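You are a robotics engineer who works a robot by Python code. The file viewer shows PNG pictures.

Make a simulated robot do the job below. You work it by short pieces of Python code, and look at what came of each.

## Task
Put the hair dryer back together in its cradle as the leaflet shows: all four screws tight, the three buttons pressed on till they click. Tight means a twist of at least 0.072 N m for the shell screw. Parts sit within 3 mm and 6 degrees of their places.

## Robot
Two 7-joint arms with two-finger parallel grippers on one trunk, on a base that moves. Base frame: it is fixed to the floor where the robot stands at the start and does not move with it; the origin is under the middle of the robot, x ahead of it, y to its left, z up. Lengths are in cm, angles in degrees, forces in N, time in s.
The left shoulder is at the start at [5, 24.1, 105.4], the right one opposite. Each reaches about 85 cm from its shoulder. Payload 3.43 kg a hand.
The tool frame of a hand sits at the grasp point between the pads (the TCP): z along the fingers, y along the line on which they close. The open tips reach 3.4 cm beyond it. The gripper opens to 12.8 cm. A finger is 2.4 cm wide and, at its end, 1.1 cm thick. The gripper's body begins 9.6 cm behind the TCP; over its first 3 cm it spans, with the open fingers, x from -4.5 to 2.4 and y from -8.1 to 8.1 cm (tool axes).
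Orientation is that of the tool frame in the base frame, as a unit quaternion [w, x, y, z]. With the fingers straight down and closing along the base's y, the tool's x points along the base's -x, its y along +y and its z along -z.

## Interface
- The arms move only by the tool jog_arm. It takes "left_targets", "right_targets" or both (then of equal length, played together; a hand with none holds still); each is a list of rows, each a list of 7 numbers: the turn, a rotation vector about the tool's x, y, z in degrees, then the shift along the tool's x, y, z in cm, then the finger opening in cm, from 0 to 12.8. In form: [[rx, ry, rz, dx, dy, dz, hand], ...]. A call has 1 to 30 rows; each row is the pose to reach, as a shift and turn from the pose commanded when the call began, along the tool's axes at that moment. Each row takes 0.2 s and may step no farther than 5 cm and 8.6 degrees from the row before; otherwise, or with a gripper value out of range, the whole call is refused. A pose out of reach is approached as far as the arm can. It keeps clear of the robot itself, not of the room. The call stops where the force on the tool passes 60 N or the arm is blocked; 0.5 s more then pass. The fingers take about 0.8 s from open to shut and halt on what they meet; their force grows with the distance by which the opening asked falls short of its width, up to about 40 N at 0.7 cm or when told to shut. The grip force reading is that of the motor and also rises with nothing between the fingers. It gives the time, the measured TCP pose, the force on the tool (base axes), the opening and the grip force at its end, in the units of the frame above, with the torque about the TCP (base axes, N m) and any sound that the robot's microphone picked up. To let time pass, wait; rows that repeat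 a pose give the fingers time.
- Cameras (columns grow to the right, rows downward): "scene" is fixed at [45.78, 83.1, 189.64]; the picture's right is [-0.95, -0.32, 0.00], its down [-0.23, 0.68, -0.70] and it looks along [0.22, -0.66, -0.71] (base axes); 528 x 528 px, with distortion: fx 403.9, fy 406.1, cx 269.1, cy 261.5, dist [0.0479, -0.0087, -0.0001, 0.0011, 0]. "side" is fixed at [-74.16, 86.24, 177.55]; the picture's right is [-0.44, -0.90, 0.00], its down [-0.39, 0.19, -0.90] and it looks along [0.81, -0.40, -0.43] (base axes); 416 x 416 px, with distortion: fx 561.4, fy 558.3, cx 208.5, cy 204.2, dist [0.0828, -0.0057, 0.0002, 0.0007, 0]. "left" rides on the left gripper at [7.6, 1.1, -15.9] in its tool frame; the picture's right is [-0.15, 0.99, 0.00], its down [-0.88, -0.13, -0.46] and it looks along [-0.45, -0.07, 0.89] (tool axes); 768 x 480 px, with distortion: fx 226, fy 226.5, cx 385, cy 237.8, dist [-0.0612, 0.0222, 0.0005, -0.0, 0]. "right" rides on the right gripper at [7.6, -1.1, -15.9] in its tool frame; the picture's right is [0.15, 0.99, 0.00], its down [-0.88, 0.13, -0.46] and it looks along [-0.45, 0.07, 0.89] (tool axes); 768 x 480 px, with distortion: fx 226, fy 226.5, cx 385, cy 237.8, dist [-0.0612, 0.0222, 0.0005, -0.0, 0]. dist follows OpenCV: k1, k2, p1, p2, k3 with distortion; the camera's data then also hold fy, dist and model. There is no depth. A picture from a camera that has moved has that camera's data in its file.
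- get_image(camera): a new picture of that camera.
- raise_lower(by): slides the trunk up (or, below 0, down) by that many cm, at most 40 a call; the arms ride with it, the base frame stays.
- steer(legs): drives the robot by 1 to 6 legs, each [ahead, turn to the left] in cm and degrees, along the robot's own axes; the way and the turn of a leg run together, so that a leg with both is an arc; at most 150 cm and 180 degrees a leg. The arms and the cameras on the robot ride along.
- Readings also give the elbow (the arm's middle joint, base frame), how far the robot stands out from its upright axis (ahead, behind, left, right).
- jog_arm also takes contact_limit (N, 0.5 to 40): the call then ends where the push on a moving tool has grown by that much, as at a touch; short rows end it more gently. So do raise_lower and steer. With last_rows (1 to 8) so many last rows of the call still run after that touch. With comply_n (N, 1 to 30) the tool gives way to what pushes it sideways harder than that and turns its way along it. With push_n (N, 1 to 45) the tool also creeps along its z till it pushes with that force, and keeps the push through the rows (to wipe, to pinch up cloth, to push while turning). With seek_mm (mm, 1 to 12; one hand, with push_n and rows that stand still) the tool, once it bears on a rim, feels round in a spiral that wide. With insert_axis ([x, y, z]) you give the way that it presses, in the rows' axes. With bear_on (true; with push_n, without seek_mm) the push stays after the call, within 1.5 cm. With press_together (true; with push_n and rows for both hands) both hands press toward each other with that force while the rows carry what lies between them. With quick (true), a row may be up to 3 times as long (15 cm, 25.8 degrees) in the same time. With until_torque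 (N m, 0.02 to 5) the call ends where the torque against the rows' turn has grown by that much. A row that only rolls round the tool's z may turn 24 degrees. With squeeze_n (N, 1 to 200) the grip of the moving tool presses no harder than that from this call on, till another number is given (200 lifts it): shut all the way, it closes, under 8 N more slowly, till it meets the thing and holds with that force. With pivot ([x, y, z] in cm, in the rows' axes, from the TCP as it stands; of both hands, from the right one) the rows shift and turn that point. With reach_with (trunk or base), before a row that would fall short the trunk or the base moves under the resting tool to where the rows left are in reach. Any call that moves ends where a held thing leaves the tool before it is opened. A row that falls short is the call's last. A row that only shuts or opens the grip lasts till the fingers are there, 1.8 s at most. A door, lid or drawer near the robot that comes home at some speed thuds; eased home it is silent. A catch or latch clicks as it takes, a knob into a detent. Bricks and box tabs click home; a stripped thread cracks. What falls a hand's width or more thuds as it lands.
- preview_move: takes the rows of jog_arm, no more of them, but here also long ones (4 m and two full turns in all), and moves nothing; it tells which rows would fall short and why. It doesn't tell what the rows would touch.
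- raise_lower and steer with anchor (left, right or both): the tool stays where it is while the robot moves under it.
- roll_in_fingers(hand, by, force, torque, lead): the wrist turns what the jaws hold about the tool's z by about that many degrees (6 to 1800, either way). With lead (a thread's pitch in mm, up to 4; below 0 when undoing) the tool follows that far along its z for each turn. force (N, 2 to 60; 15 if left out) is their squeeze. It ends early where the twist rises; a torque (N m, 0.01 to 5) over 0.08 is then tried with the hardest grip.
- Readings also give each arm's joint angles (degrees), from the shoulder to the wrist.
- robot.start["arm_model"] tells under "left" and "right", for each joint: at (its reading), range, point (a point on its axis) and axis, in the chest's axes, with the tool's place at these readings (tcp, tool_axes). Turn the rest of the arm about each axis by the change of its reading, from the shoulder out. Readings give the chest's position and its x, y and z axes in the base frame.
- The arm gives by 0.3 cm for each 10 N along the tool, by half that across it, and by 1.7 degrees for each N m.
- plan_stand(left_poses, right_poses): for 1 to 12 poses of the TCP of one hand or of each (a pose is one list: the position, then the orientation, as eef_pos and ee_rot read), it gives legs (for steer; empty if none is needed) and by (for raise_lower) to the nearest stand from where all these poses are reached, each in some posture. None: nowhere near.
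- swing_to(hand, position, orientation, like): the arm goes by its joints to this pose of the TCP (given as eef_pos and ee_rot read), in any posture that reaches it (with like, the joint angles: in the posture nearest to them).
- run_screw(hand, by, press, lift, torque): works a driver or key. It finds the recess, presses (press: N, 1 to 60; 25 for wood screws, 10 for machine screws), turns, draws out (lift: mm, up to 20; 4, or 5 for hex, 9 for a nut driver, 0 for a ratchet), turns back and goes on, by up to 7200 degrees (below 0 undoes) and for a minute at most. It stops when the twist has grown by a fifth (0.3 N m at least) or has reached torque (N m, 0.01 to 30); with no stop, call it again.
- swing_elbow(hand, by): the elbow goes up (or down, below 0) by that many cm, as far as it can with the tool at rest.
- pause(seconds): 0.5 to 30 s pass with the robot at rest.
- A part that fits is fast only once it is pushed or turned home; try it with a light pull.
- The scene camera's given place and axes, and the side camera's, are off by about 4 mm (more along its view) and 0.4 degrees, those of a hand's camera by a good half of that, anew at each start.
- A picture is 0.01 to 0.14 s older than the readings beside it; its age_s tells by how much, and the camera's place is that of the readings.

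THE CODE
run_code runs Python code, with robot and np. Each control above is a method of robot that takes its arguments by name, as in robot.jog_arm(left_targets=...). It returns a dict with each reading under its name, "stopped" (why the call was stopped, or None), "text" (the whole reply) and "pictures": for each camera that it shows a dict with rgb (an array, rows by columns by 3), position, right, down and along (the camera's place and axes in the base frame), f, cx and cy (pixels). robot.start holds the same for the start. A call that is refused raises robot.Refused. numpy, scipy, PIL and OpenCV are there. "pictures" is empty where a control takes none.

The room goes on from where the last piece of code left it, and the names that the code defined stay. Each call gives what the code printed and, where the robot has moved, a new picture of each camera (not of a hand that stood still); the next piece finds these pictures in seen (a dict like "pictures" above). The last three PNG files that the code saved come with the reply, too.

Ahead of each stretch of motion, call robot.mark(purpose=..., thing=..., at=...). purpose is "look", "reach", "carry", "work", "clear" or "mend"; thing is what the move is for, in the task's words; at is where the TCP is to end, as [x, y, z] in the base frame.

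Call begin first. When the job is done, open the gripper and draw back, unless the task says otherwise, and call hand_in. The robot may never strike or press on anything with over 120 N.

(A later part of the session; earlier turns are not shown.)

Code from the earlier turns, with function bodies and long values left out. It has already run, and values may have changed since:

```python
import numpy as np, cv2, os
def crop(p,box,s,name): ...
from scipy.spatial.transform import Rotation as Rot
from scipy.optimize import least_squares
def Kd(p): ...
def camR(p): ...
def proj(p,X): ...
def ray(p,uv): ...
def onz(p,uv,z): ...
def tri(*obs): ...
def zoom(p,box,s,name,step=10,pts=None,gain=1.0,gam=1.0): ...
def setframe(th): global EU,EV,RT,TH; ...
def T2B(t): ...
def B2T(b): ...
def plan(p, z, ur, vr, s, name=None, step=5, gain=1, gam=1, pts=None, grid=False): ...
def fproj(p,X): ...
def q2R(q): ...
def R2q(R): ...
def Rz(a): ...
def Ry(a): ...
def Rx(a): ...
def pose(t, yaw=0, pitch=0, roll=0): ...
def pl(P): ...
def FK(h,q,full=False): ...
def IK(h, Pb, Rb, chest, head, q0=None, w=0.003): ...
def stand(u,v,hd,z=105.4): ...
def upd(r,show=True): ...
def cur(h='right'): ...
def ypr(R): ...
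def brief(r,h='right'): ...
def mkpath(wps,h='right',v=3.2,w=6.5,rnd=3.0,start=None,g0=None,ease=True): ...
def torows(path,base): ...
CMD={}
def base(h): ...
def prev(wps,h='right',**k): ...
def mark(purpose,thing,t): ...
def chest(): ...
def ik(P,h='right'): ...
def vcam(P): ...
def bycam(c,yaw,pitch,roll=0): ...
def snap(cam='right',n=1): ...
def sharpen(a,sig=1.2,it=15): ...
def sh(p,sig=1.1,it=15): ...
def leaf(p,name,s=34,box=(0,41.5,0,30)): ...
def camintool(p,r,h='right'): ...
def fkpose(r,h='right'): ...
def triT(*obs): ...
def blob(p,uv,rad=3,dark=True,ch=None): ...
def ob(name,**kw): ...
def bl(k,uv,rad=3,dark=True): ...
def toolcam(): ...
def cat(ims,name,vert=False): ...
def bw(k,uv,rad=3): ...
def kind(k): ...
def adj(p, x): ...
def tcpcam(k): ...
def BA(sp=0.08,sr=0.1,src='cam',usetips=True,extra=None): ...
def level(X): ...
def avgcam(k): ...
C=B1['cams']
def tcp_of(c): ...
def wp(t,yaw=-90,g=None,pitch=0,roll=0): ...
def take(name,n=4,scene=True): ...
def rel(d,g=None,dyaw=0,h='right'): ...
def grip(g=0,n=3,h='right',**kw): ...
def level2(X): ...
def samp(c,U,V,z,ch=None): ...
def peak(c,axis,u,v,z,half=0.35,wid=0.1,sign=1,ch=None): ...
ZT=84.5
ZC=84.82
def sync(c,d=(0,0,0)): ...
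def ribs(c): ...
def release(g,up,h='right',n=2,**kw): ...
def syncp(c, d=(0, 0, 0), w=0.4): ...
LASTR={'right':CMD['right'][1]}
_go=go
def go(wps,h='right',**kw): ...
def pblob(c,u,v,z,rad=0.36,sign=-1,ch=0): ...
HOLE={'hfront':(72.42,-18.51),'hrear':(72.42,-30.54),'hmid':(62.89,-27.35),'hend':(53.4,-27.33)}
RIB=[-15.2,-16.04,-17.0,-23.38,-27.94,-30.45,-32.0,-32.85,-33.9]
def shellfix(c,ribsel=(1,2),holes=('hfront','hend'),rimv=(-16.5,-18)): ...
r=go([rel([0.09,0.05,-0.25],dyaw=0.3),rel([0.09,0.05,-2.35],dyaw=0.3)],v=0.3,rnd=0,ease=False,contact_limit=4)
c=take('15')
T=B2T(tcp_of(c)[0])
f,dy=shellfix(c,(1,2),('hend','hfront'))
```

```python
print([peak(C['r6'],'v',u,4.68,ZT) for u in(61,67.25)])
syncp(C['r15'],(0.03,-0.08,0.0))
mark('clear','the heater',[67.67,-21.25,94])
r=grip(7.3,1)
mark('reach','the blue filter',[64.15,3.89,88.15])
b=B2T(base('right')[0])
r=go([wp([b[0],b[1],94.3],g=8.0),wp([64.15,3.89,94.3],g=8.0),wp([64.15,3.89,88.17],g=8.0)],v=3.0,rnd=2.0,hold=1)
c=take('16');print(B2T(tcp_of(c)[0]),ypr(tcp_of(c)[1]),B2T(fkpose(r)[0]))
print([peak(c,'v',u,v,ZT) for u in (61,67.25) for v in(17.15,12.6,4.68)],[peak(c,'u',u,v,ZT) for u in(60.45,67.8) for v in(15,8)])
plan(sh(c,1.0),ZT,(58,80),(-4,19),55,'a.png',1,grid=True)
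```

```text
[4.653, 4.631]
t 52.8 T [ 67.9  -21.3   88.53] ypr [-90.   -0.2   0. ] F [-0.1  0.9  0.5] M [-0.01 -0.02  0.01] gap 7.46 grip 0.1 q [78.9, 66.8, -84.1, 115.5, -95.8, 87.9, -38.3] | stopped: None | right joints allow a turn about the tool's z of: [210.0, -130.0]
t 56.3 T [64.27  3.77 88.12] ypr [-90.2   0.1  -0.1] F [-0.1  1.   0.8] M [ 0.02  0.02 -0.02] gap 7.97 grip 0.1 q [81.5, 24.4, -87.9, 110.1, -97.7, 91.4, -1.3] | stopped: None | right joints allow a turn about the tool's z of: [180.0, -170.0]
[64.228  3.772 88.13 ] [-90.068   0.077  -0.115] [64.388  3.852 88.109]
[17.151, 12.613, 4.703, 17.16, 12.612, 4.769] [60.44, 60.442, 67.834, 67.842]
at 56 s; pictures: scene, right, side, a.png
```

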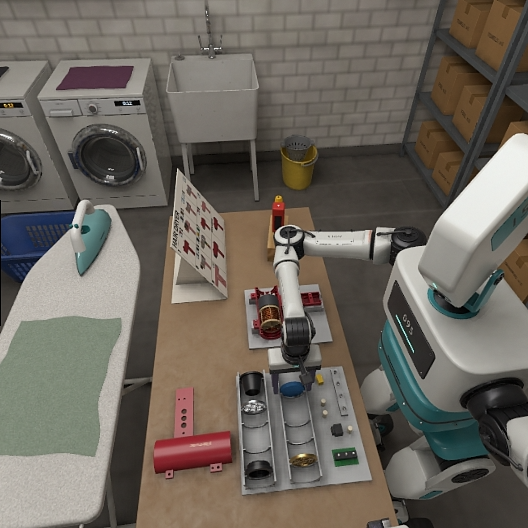

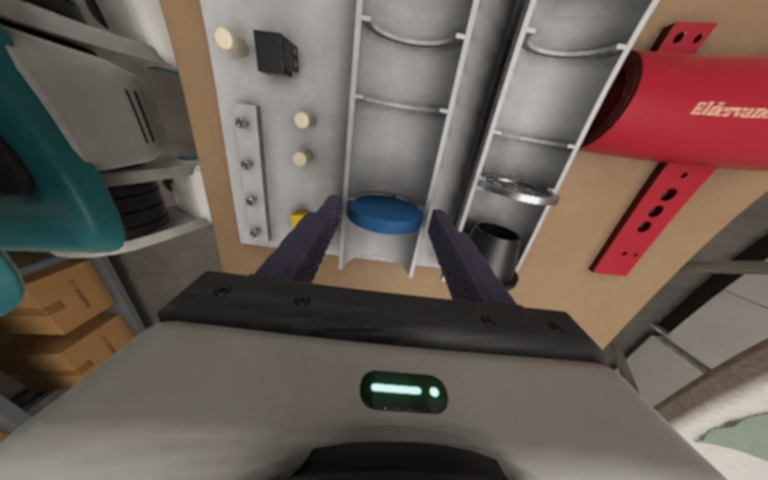

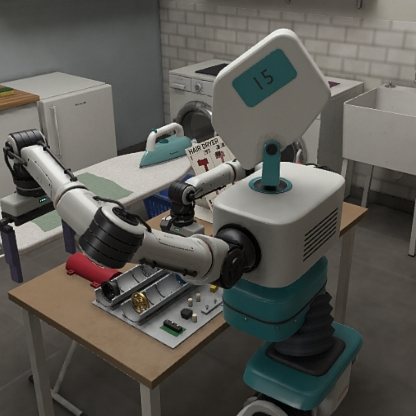

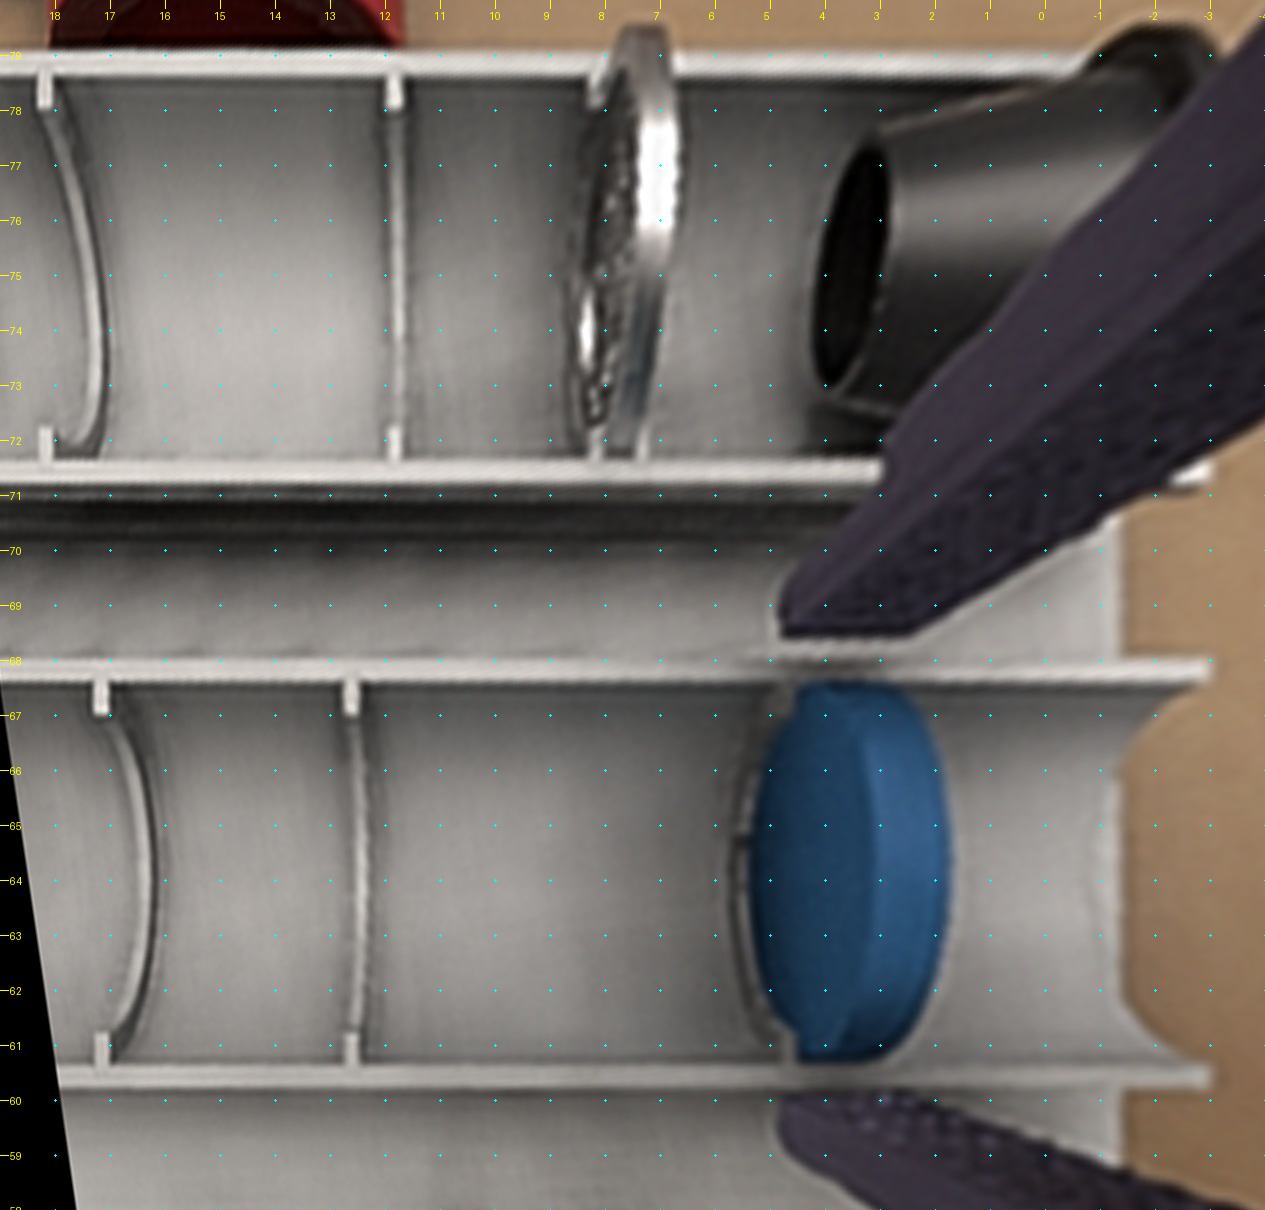

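```python
r=grip(0,2,squeeze_n=15)
c=take('17',scene=False);T=B2T(tcp_of(c)[0]);print(T,ypr(tcp_of(c)[1]),B2T(fkpose(r)[0]))
m=[peak(c,'v',u,v,ZT) for u in (61,67.25) for v in(17.15,12.6)];print(m,[peak(c,'u',u,v,ZT) for u in(60.45,67.8) for v in(15,8)])
off=(m[1]+m[3])/2-12.62+4.645-T[1];print('front rib - tcp',off)
assert 6.3<r['right_finger_gap']<6.9
syncp(c)
tv=-30.45-off
mark('carry','the blue filter',[67.75,tv+0.12,88.5])
r=go([wp([T[0],T[1],97.8]),wp([66.5,-14,97.8]),wp([67.75,tv+0.12,97.3],-89.7),wp([67.75,tv+0.12,90.7],-89.7)],v=2.4,rnd=1.8,hold=1)
c=take('18');T=B2T(tcp_of(c)[0]);print(T,ypr(tcp_of(c)[1]),B2T(fkpose(r)[0]))
f,dy=shellfix(c,(1,2,3),('hend','hfront'));print('need',f(67.69,tv)-T[:2])
plan(sh(c,1.0),ZC,(61,74),(-38,-15),65,'a.png',1,grid=True)
cat([zoom(sh(C[k]),(335,165,445,265),7,None,10,gam=.7) for k in('r17','r18')],'b.png')
```

```text
t 58.4 T [64.25  3.78 88.05] ypr [-90.    0.1  -0.2] F [-0.5  0.  -0.3] M [-0.    0.01  0.  ] gap 6.67 grip 12.1 q [81.5, 24.4, -87.8, 110.0, -97.5, 91.5, -1.4] | stopped: None | right joints allow a turn about the tool's z of: [180.0, -170.0]
[64.219  3.826 88.159] [-90.      0.105  -0.2  ] [64.378  3.839 88.155]
[17.17, 12.647, 17.182, 12.649] [60.446, 60.453, 67.822, 67.833]
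front rib - tcp 0.8472497122537384
t 63.6 T [ 67.71 -30.89  90.47] ypr [-89.8   0.1   0.2] F [ 0.3 -1.   0.5] M [0.02 0.02 0.03] gap 6.66 grip 12.2 q [75.5, 78.8, -76.3, 110.5, -93.0, 90.3, -55.7] | stopped: None | right joints allow a turn about the tool's z of: [220.0, -110.0]
[ 67.632 -30.926  90.542] [-89.739   0.147   0.155] [ 67.833 -30.899  90.536]
shell du,dv,yaw [-0.034  0.136] 0.47 {'rib10': nan, 'rib11': nan, 'rib22': 0.3, 'rib23': 0.0, 'rib34': nan, 'rib35': nan, 'hendu6': 0.01, 'hendv7': -0.01, 'hfrontu8': -0.03, 'hfrontv9': -0.06, 'rim10': 0.01, 'rim11': 0.0}
need [ 0.08  -0.235]
at 64 s; pictures: scene, right, side, a.png, b.png
```

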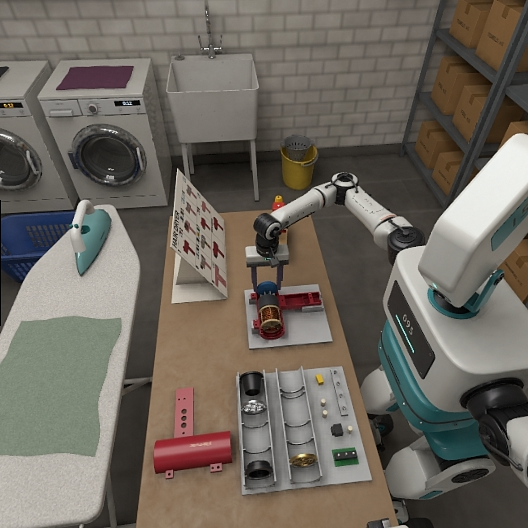

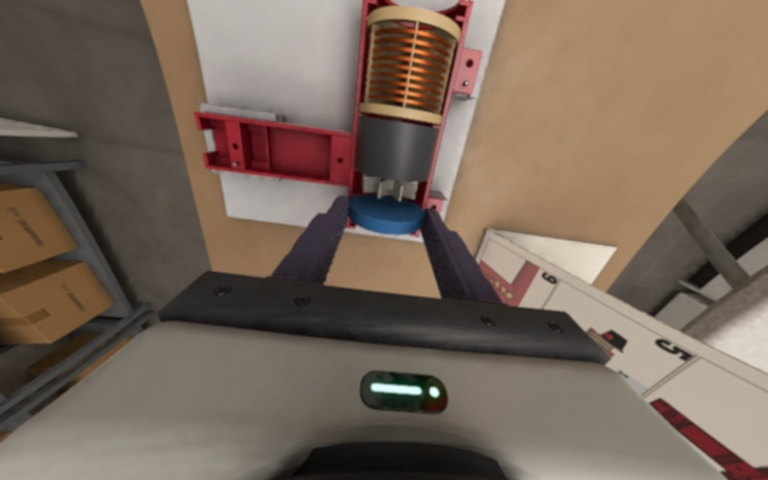

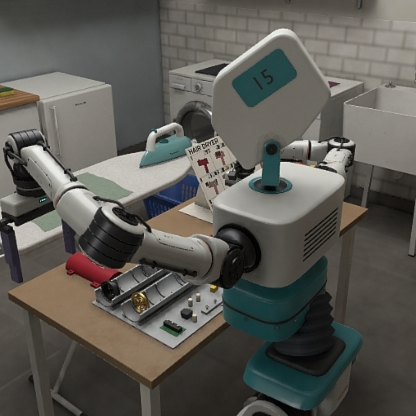

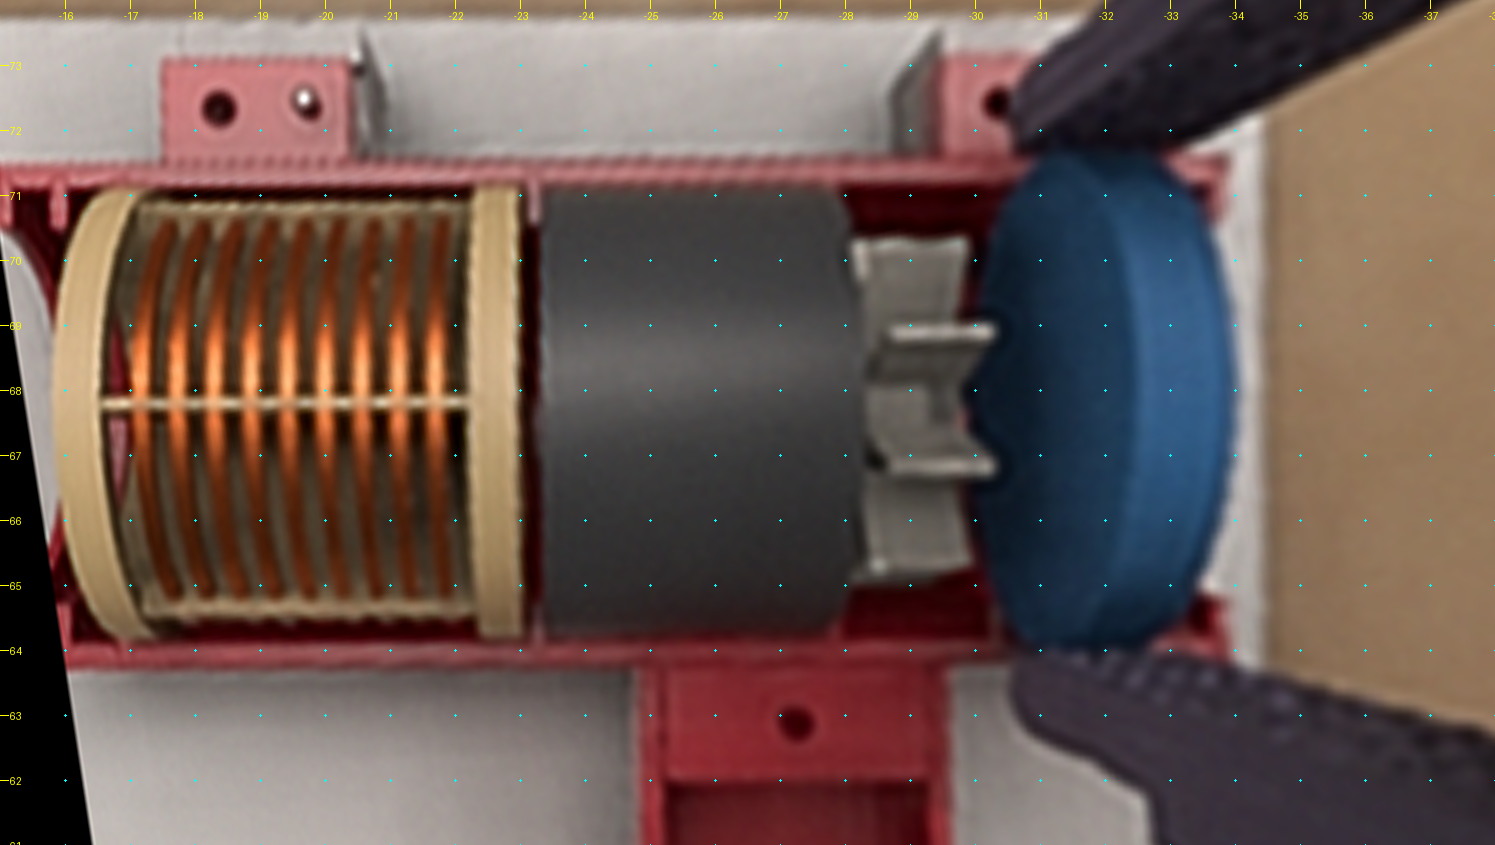

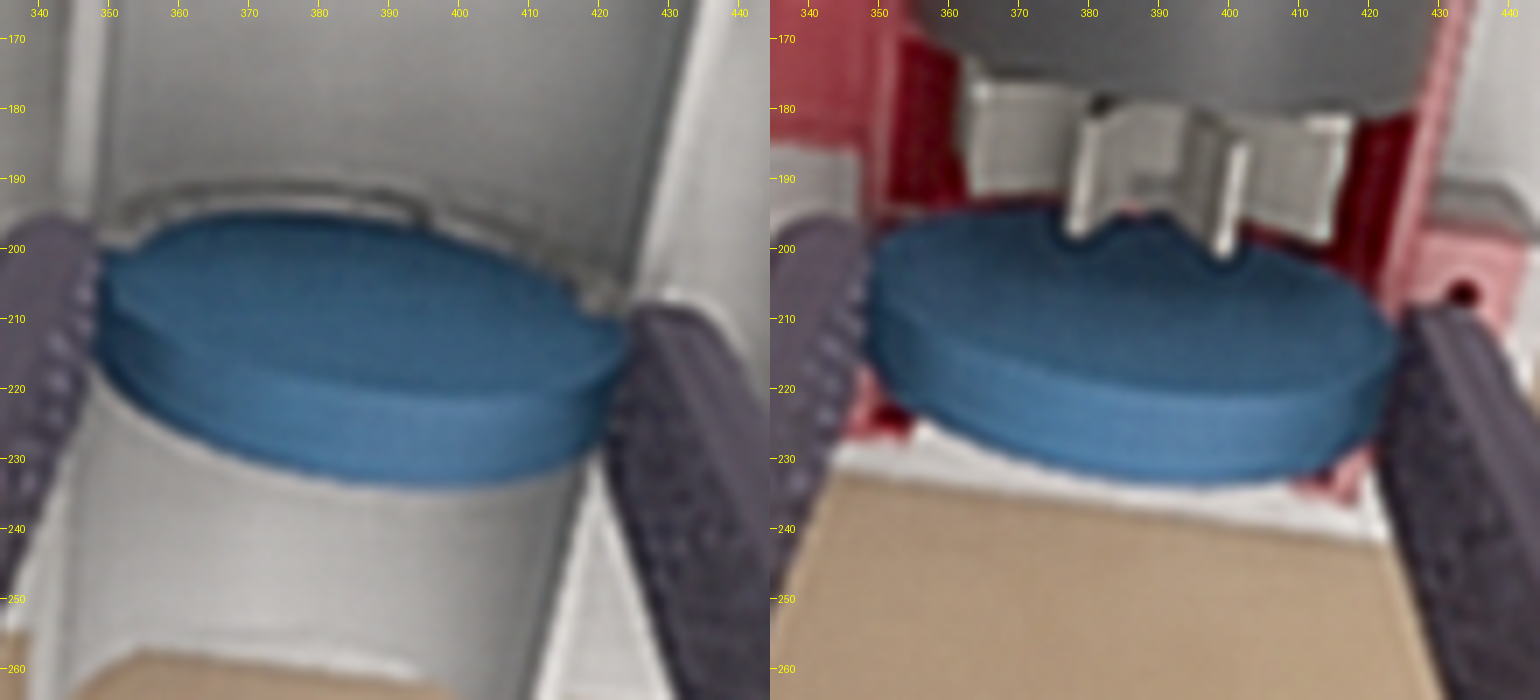

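```python
f,dy=shellfix(c,(),('hend','hfront','hmid'),rimv=(-18,-21));nd=f(67.69,tv)-T[:2];print(nd,dy, peak(c,'v',70.78,-23.25,ZC))
def lower(nd,dz,dyaw=0,lim=4,first=0.2,v=0.3,pitch=0):
    return go([rel([nd[0],nd[1],-first],dyaw=dyaw),rel([nd[0],nd[1],-dz],dyaw=dyaw)],v=v,rnd=0,ease=False,contact_limit=lim)
r=lower(nd+[0,-0.03],T[2]-88.3,dyaw=0.1)
c=take('19');T=B2T(tcp_of(c)[0]);print(T,ypr(tcp_of(c)[1]),B2T(fkpose(r)[0]))
f,dy=shellfix(c,(),('hend','hfront','hmid'),rimv=(-18,-21));print('need',f(67.69,tv)-T[:2])
plan(sh(c,1.0),ZC,(61,74),(-38,-15),65,'a.png',1,grid=True)
```

```text
shell du,dv,yaw [-0.044  0.113] 0.4 {'hendu0': 0.02, 'hendv1': 0.0, 'hfrontu2': -0.03, 'hfrontv3': -0.03, 'hmidu4': 0.01, 'hmidv5': 0.02, 'rim6': 0.0, 'rim7': -0.01}
[ 0.062 -0.258] 0.4011454514642624 nan
t 65.1 T [ 67.74 -31.32  89.93] ypr [-89.8   0.1   0.3] F [-0.7  1.   0.2] M [ 0.01 -0.02 -0.02] gap 6.66 grip 12.0 q [77.6, 79.1, -79.9, 110.1, -93.2, 88.6, -56.2] | stopped: stopped in row 5 (right hand): the force on the tool changed by as much as was asked; the commanded pose now lies on the row's line, as far along as the tool got | right joints allow a turn about the tool's z of: [220.0, -110.0] / stopped in row 5 (right hand): the force on the tool changed by as much as was asked; the commanded pose now lies on the row's line, as far along as the tool got
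[ 67.689 -31.302  89.947] [-89.81    0.07    0.263] [ 67.8   -31.405  90.043]
shell du,dv,yaw [-0.036  0.077] 0.29 {'hendu0': 0.02, 'hendv1': 0.0, 'hfrontu2': -0.02, 'hfrontv3': -0.02, 'hmidu4': 0.01, 'hmidv5': 0.02, 'rim6': -0.0, 'rim7': -0.0}
need [-0.001  0.081]
at 65 s; pictures: scene, right, side, a.png
```

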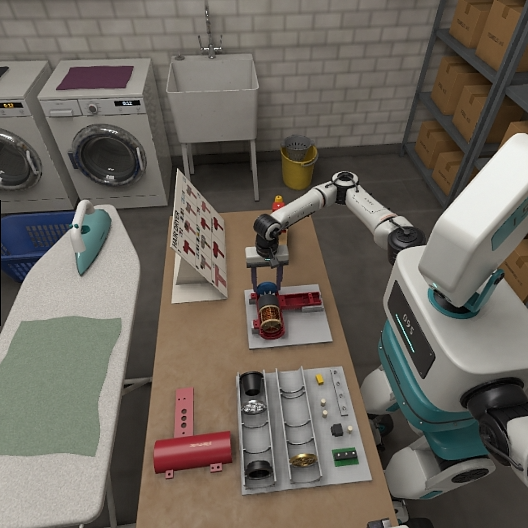

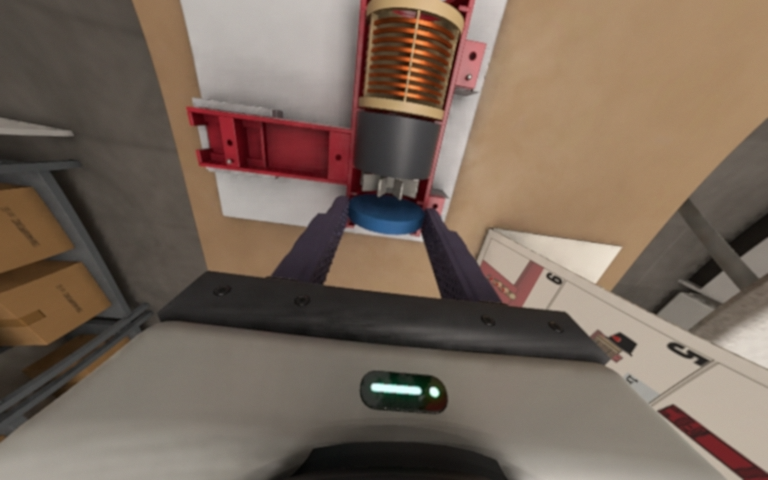

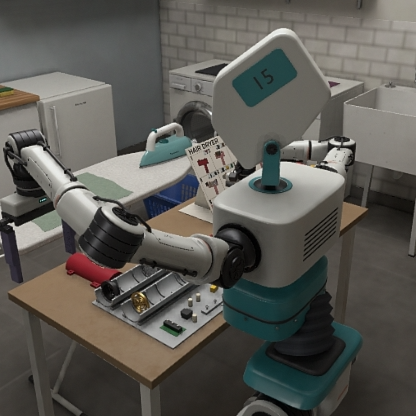

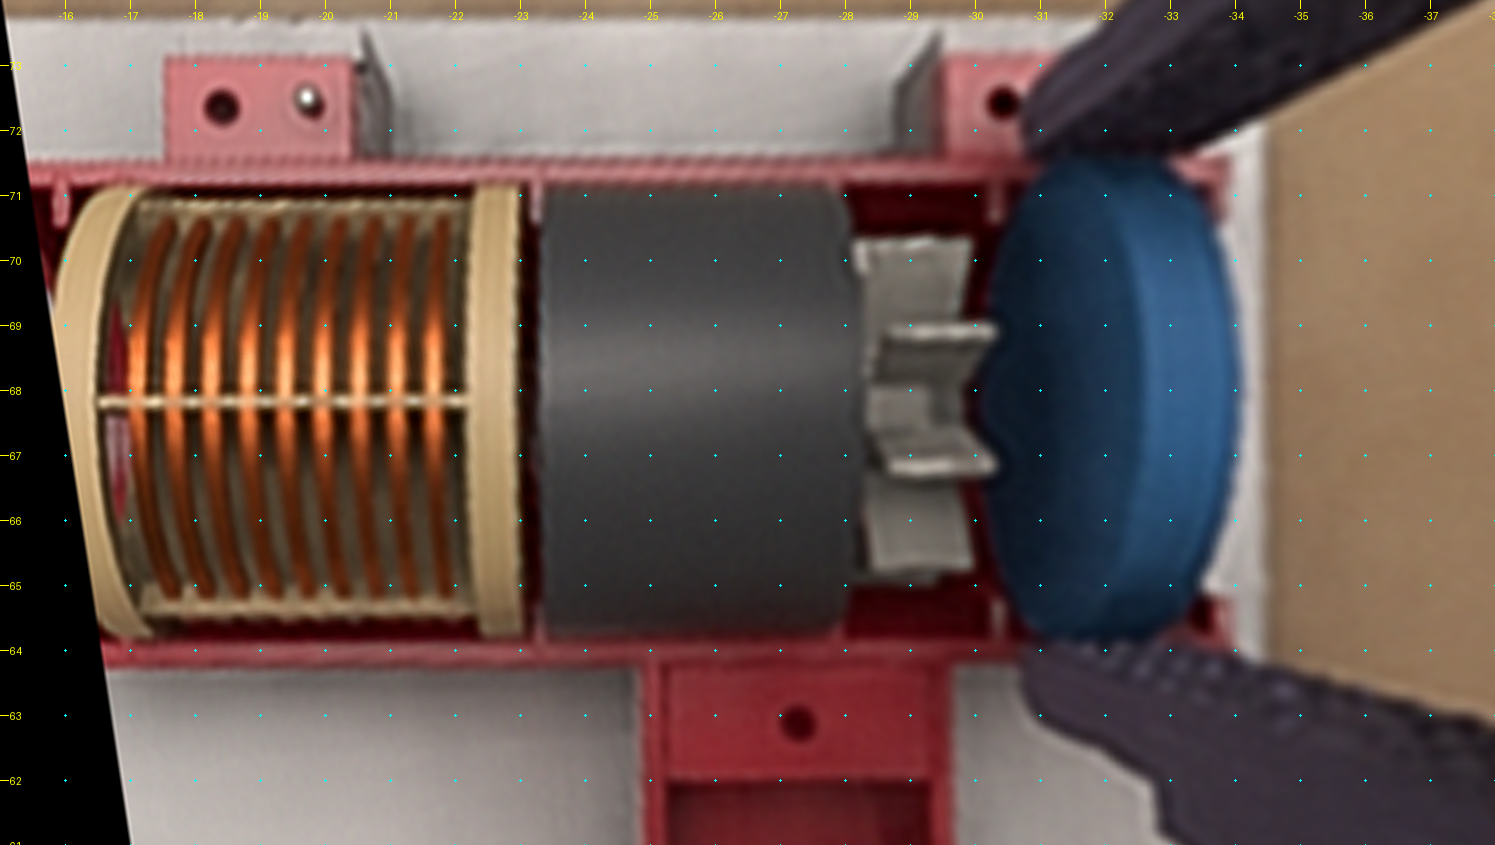

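```python
r=go([rel([0.0,0.095,0.05]),rel([0,0.095,0.0]),rel([0,0.095,-(T[2]-88.3)])],v=0.25,rnd=0,ease=False,contact_limit=4)
c=take('20');T=B2T(tcp_of(c)[0]);print(T,ypr(tcp_of(c)[1]),B2T(fkpose(r)[0]))
f,dy=shellfix(c,(),('hend','hfront','hmid'),rimv=(-18,-21));print('need',f(67.69,tv)-T[:2])
plan(sh(c,1.0),ZC,(61,74),(-38,-15),65,'a.png',1,grid=True)
cat([zoom(sh(C[k]),(335,165,445,265),7,None,10,gam=.7) for k in('r17','r20')],'b.png')
```

```text
t 67.4 T [ 67.71 -31.35  88.62] ypr [-89.8   0.1   0.3] F [-0.9 -0.6 -0.6] M [-0.01  0.    0.01] gap 6.66 grip 12.4 q [76.0, 79.0, -80.6, 109.8, -94.2, 86.6, -56.3] | stopped: stopped in row 8 (right hand): the force on the tool changed by as much as was asked; the commanded pose now lies on the row's line, as far along as the tool got | right joints allow a turn about the tool's z of: [220.0, -110.0] / stopped in row 8 (right hand): the force on the tool changed by as much as was asked; the commanded pose now lies on the row's line, as far along as the tool got
[ 67.708 -31.327  88.626] [-89.823   0.065   0.263] [ 67.783 -31.463  88.684]
shell du,dv,yaw [-0.039 -0.012] 0.04 {'hendu0': 0.0, 'hendv1': -0.0, 'hfrontu2': -0.01, 'hfrontv3': -0.01, 'hmidu4': 0.01, 'hmidv5': 0.01, 'rim6': 0.0, 'rim7': -0.0}
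need [-0.053  0.017]
at 67 s; pictures: scene, right, side, a.png, b.png
```

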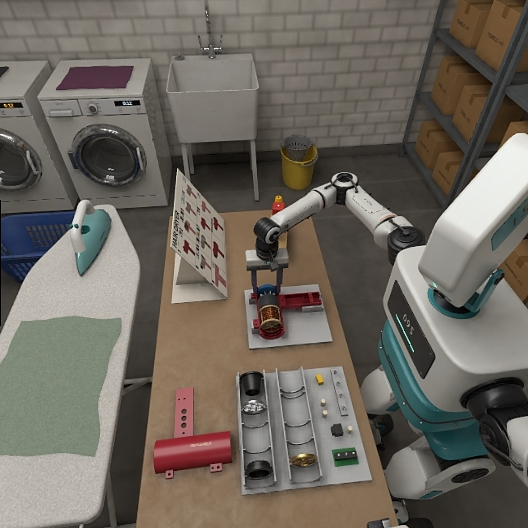

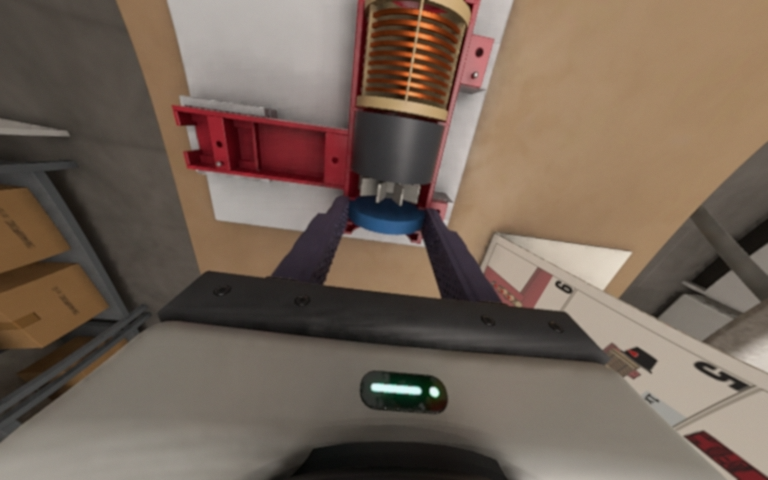

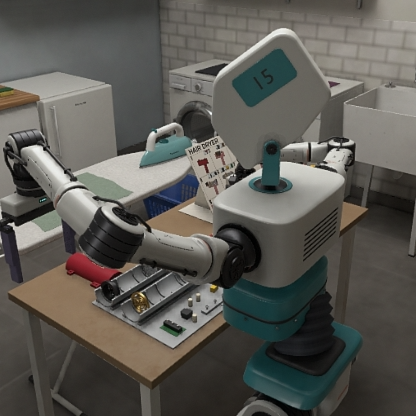

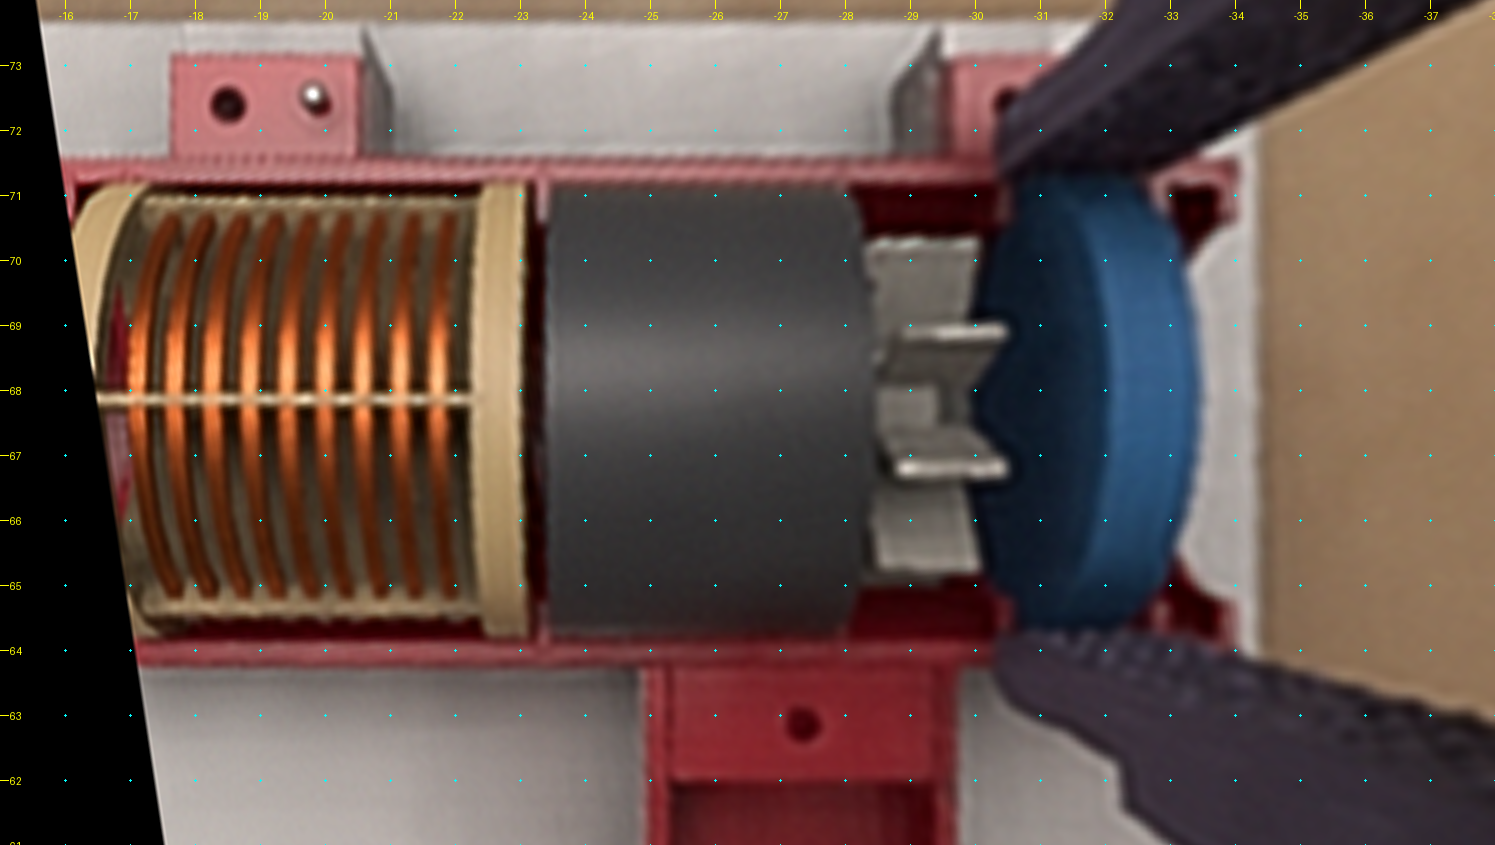

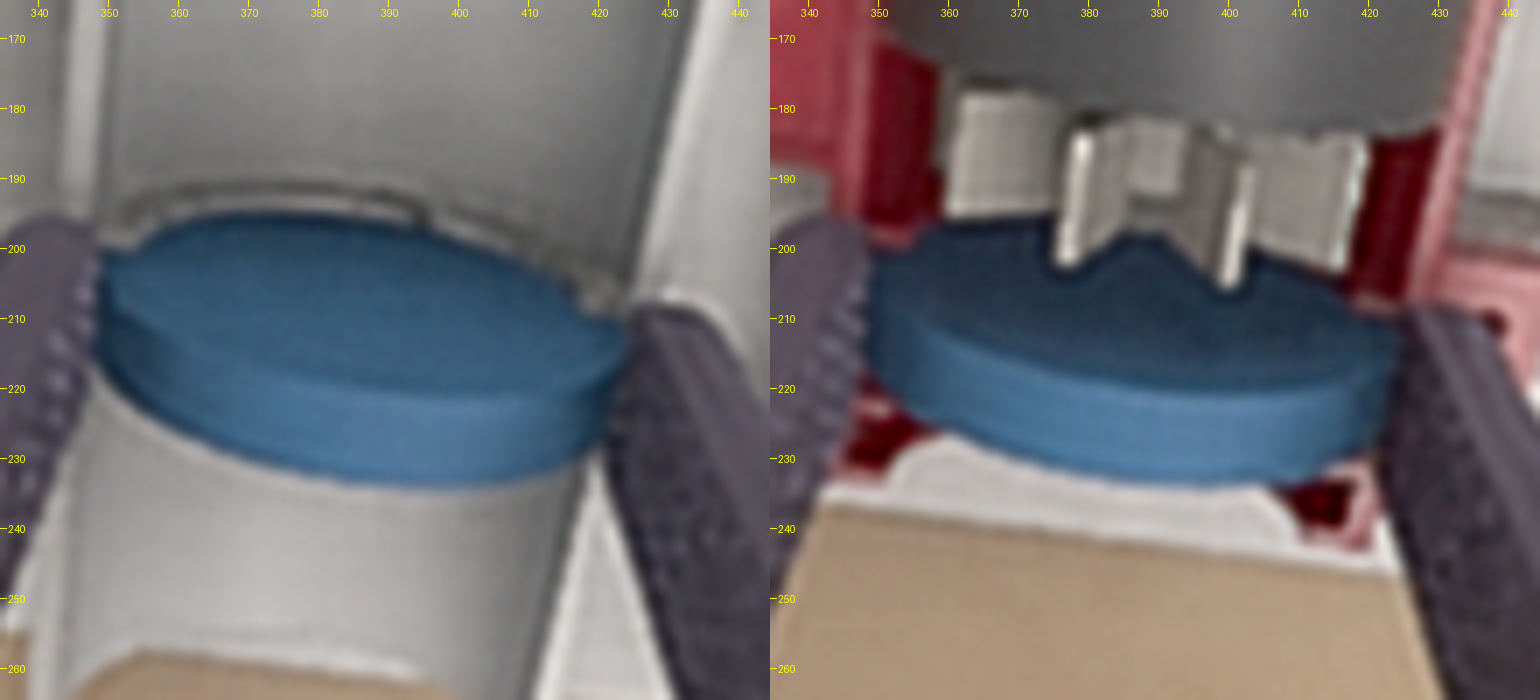

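```python
syncp(C['r20'],(0.03,-0.03,0.0))
mark('clear','the blue filter',[67.7,-31.3,94])
r=grip(7.6,1)
mark('reach','the gold grille',[64.18,22.9,88.15])
b=B2T(base('right')[0])
r=go([wp([b[0],b[1],94.6],g=8.0),wp([64.15,22.9,94.3],g=8.0),wp([64.15,22.9,88.17],g=8.0)],v=3.2,rnd=2.0,hold=1)
c=take('21');print(B2T(tcp_of(c)[0]),ypr(tcp_of(c)[1]),B2T(fkpose(r)[0]))
print([peak(c,'v',u,v,ZT) for u in (61,67.25) for v in(22.66,17.15)],[peak(c,'u',u,v,ZT) for u in(60.45,67.8) for v in(25.3,16)])
plan(sh(c,1.0),ZT,(58,72),(12,30),75,'a.png',1,grid=True)
```

```text
t 68.1 T [ 67.71 -31.35  88.63] ypr [-89.8   0.1   0.3] F [-0.  -0.8  0. ] M [-0.02  0.01 -0.04] gap 7.55 grip 0.1 q [76.0, 79.0, -80.6, 109.8, -94.2, 86.6, -56.3] | stopped: None | right joints allow a turn about the tool's z of: [220.0, -110.0]
t 73.0 T [63.94 22.97 88.17] ypr [-89.8   0.1  -0.2] F [0.4 0.  0.4] M [-0.02  0.02 -0.02] gap 7.97 grip 0.2 q [82.5, -11.6, -88.5, 74.2, -97.6, 91.0, -1.3] | stopped: None | right joints allow a turn about the tool's z of: [170.0, -170.0]
[63.932 22.982 88.215] [-89.747   0.084  -0.251] [63.969 22.946 88.121]
[22.613, 16.907, 22.863, 17.068] [60.393, 60.423, nan, 67.836]
at 73 s; pictures: scene, right, side, a.png
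```

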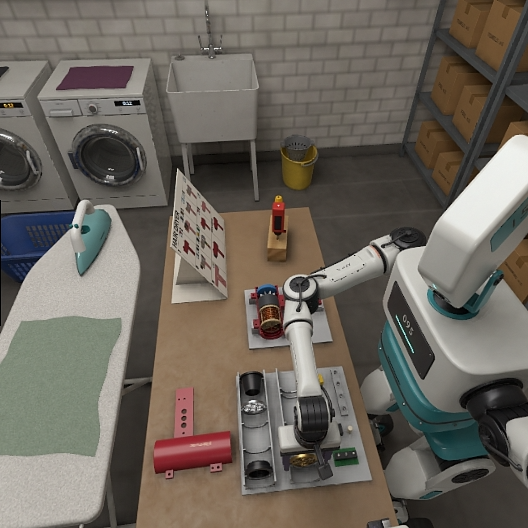

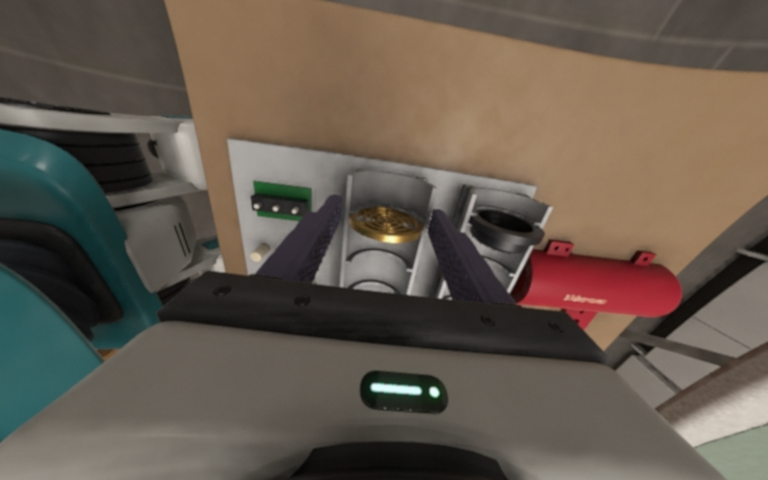

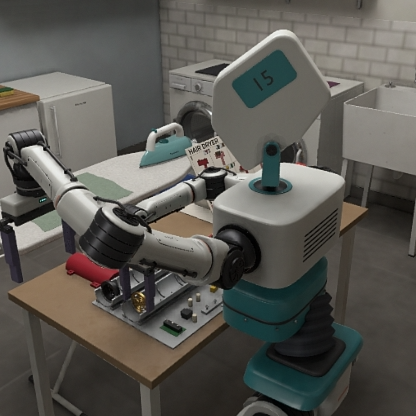

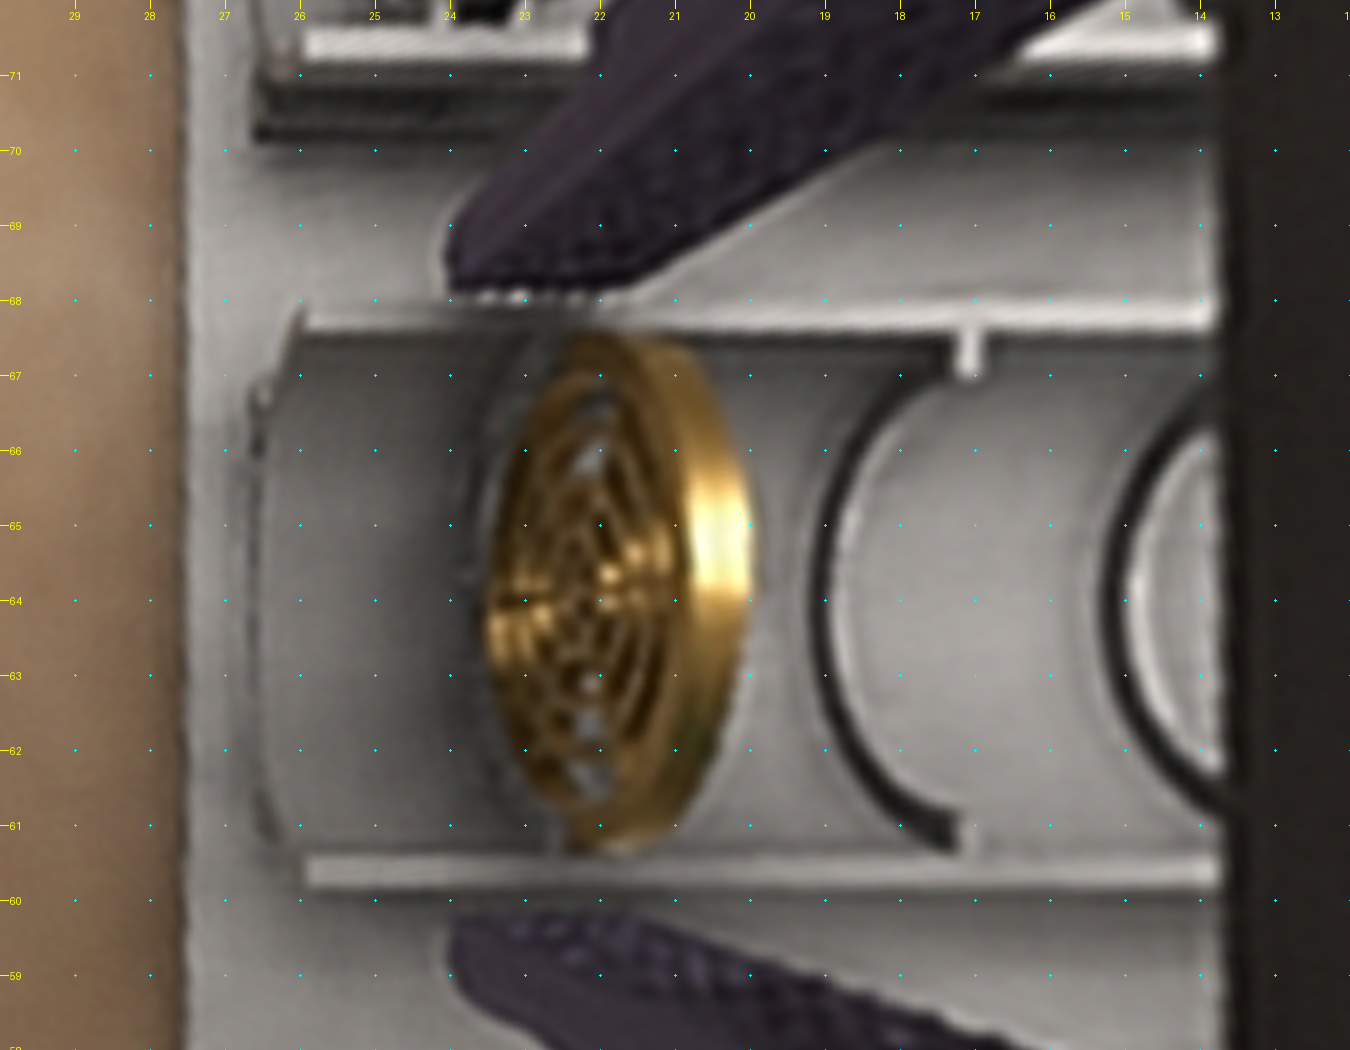

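```python
r=go([rel([0.22,-0.12,-0.02],7.6,dyaw=-0.2)],v=0.5)
r=grip(0,2,squeeze_n=15)
c=take('22',scene=False);T=B2T(tcp_of(c)[0]);print(T,ypr(tcp_of(c)[1]),B2T(fkpose(r)[0]))
def edge(c,axis,u,v,z,half=0.4,wid=0.08,sign=1,ch=None):
    s=np.linspace(-half,half,81);w=np.linspace(-wid,wid,5)
    pr=(samp(c,u+s[:,None],v+w[None],z,ch) if axis=='u' else samp(c,u+w[None],v+s[:,None],z,ch)).mean(1)
    g=np.gradient(pr)*sign;i=g.argmax();e=np.clip(g-0.6*g[i],0,None);lo=hi=i
    while lo>0 and e[lo-1]>0:lo-=1
    while hi<80 and e[hi+1]>0:hi+=1
    if g[i]<=0:return np.nan
    return round(float((u if axis=='u' else v)+(e[lo:hi+1]*s[lo:hi+1]).sum()/e[lo:hi+1].sum()),3)
for k in('r7','r8','r9','r13','r21','r22'):
    cc=C[k];print(k,'ends',[edge(cc,'v',u,25.95,ZT,sign=-1) for u in(60.42,67.82,71.4,78.8)],'plate',[edge(cc,'v',u,26.87,80.47,sign=-1,ch=2) for u in(52,58,69.5)],'ribs',[peak(cc,'v',u,v,ZT) for u,v in((67.25,17.15),(72,24.15),(72,23.1))],'rims',[peak(cc,'u',u,v,ZT) for u,v in((60.45,25.3),(60.45,18),(67.8,16.3),(71.4,25.3),(78.8,25.3))])
plan(sh(c,1.0),ZT,(58,72),(12,30),75,'a.png',1,grid=True)
```

```text
t 74.1 T [64.14 22.89 88.15] ypr [-89.8   0.1  -0.2] F [ 0.2  0.5 -0.3] M [ 0.01  0.04 -0.03] gap 7.97 grip 0.0 q [82.6, -11.3, -88.4, 74.2, -97.6, 90.9, -1.6] | stopped: None | right joints allow a turn about the tool's z of: [180.0, -170.0]
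t 75.8 T [64.11 22.91 88.17] ypr [-89.8   0.   -0.3] F [-0.6  0.3 -0.6] M [ 0.02 -0.01  0.  ] gap 6.67 grip 11.9 q [82.6, -11.3, -88.4, 74.2, -97.5, 91.0, -1.7] | stopped: None | right joints allow a turn about the tool's z of: [180.0, -170.0]
[64.095 22.966 88.24 ] [-89.793  -0.001  -0.303] [64.17  22.809 88.207]
r7 ends [26.178, 26.191, 26.214, 26.035] plate [26.925, 26.941, 26.966] ribs [17.173, 24.2, 23.141] rims [60.401, 60.408, nan, 71.423, 78.847]
r8 ends [26.111, 26.146, 26.169, 26.038] plate [26.913, 26.928, 26.982] ribs [17.182, 24.199, 23.132] rims [60.398, 60.409, nan, 71.421, 78.867]
r9 ends [26.037, 26.12, 26.125, 26.012] plate [26.897, 26.928, 26.963] ribs [17.164, 24.179, 23.118] rims [60.469, 60.467, nan, 71.468, 78.897]
r13 ends [25.949, 25.966, 25.98, 25.991] plate [27.138, 26.966, 26.95] ribs [17.132, nan, 23.121] rims [60.363, 60.373, 67.761, 71.358, 78.759]
r21 ends [25.918, 25.886, 25.936, 25.951] plate [26.861, 26.902, 26.895] ribs [17.068, 24.121, 22.951] rims [60.393, 60.397, 67.832, 71.421, 78.888]
r22 ends [26.049, 26.006, 26.051, 26.043] plate [26.997, 27.023, 26.973] ribs [17.193, 24.243, 23.066] rims [60.373, 60.371, 67.808, 71.401, 78.861]
at 76 s; pictures: scene, right, side, a.png
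```

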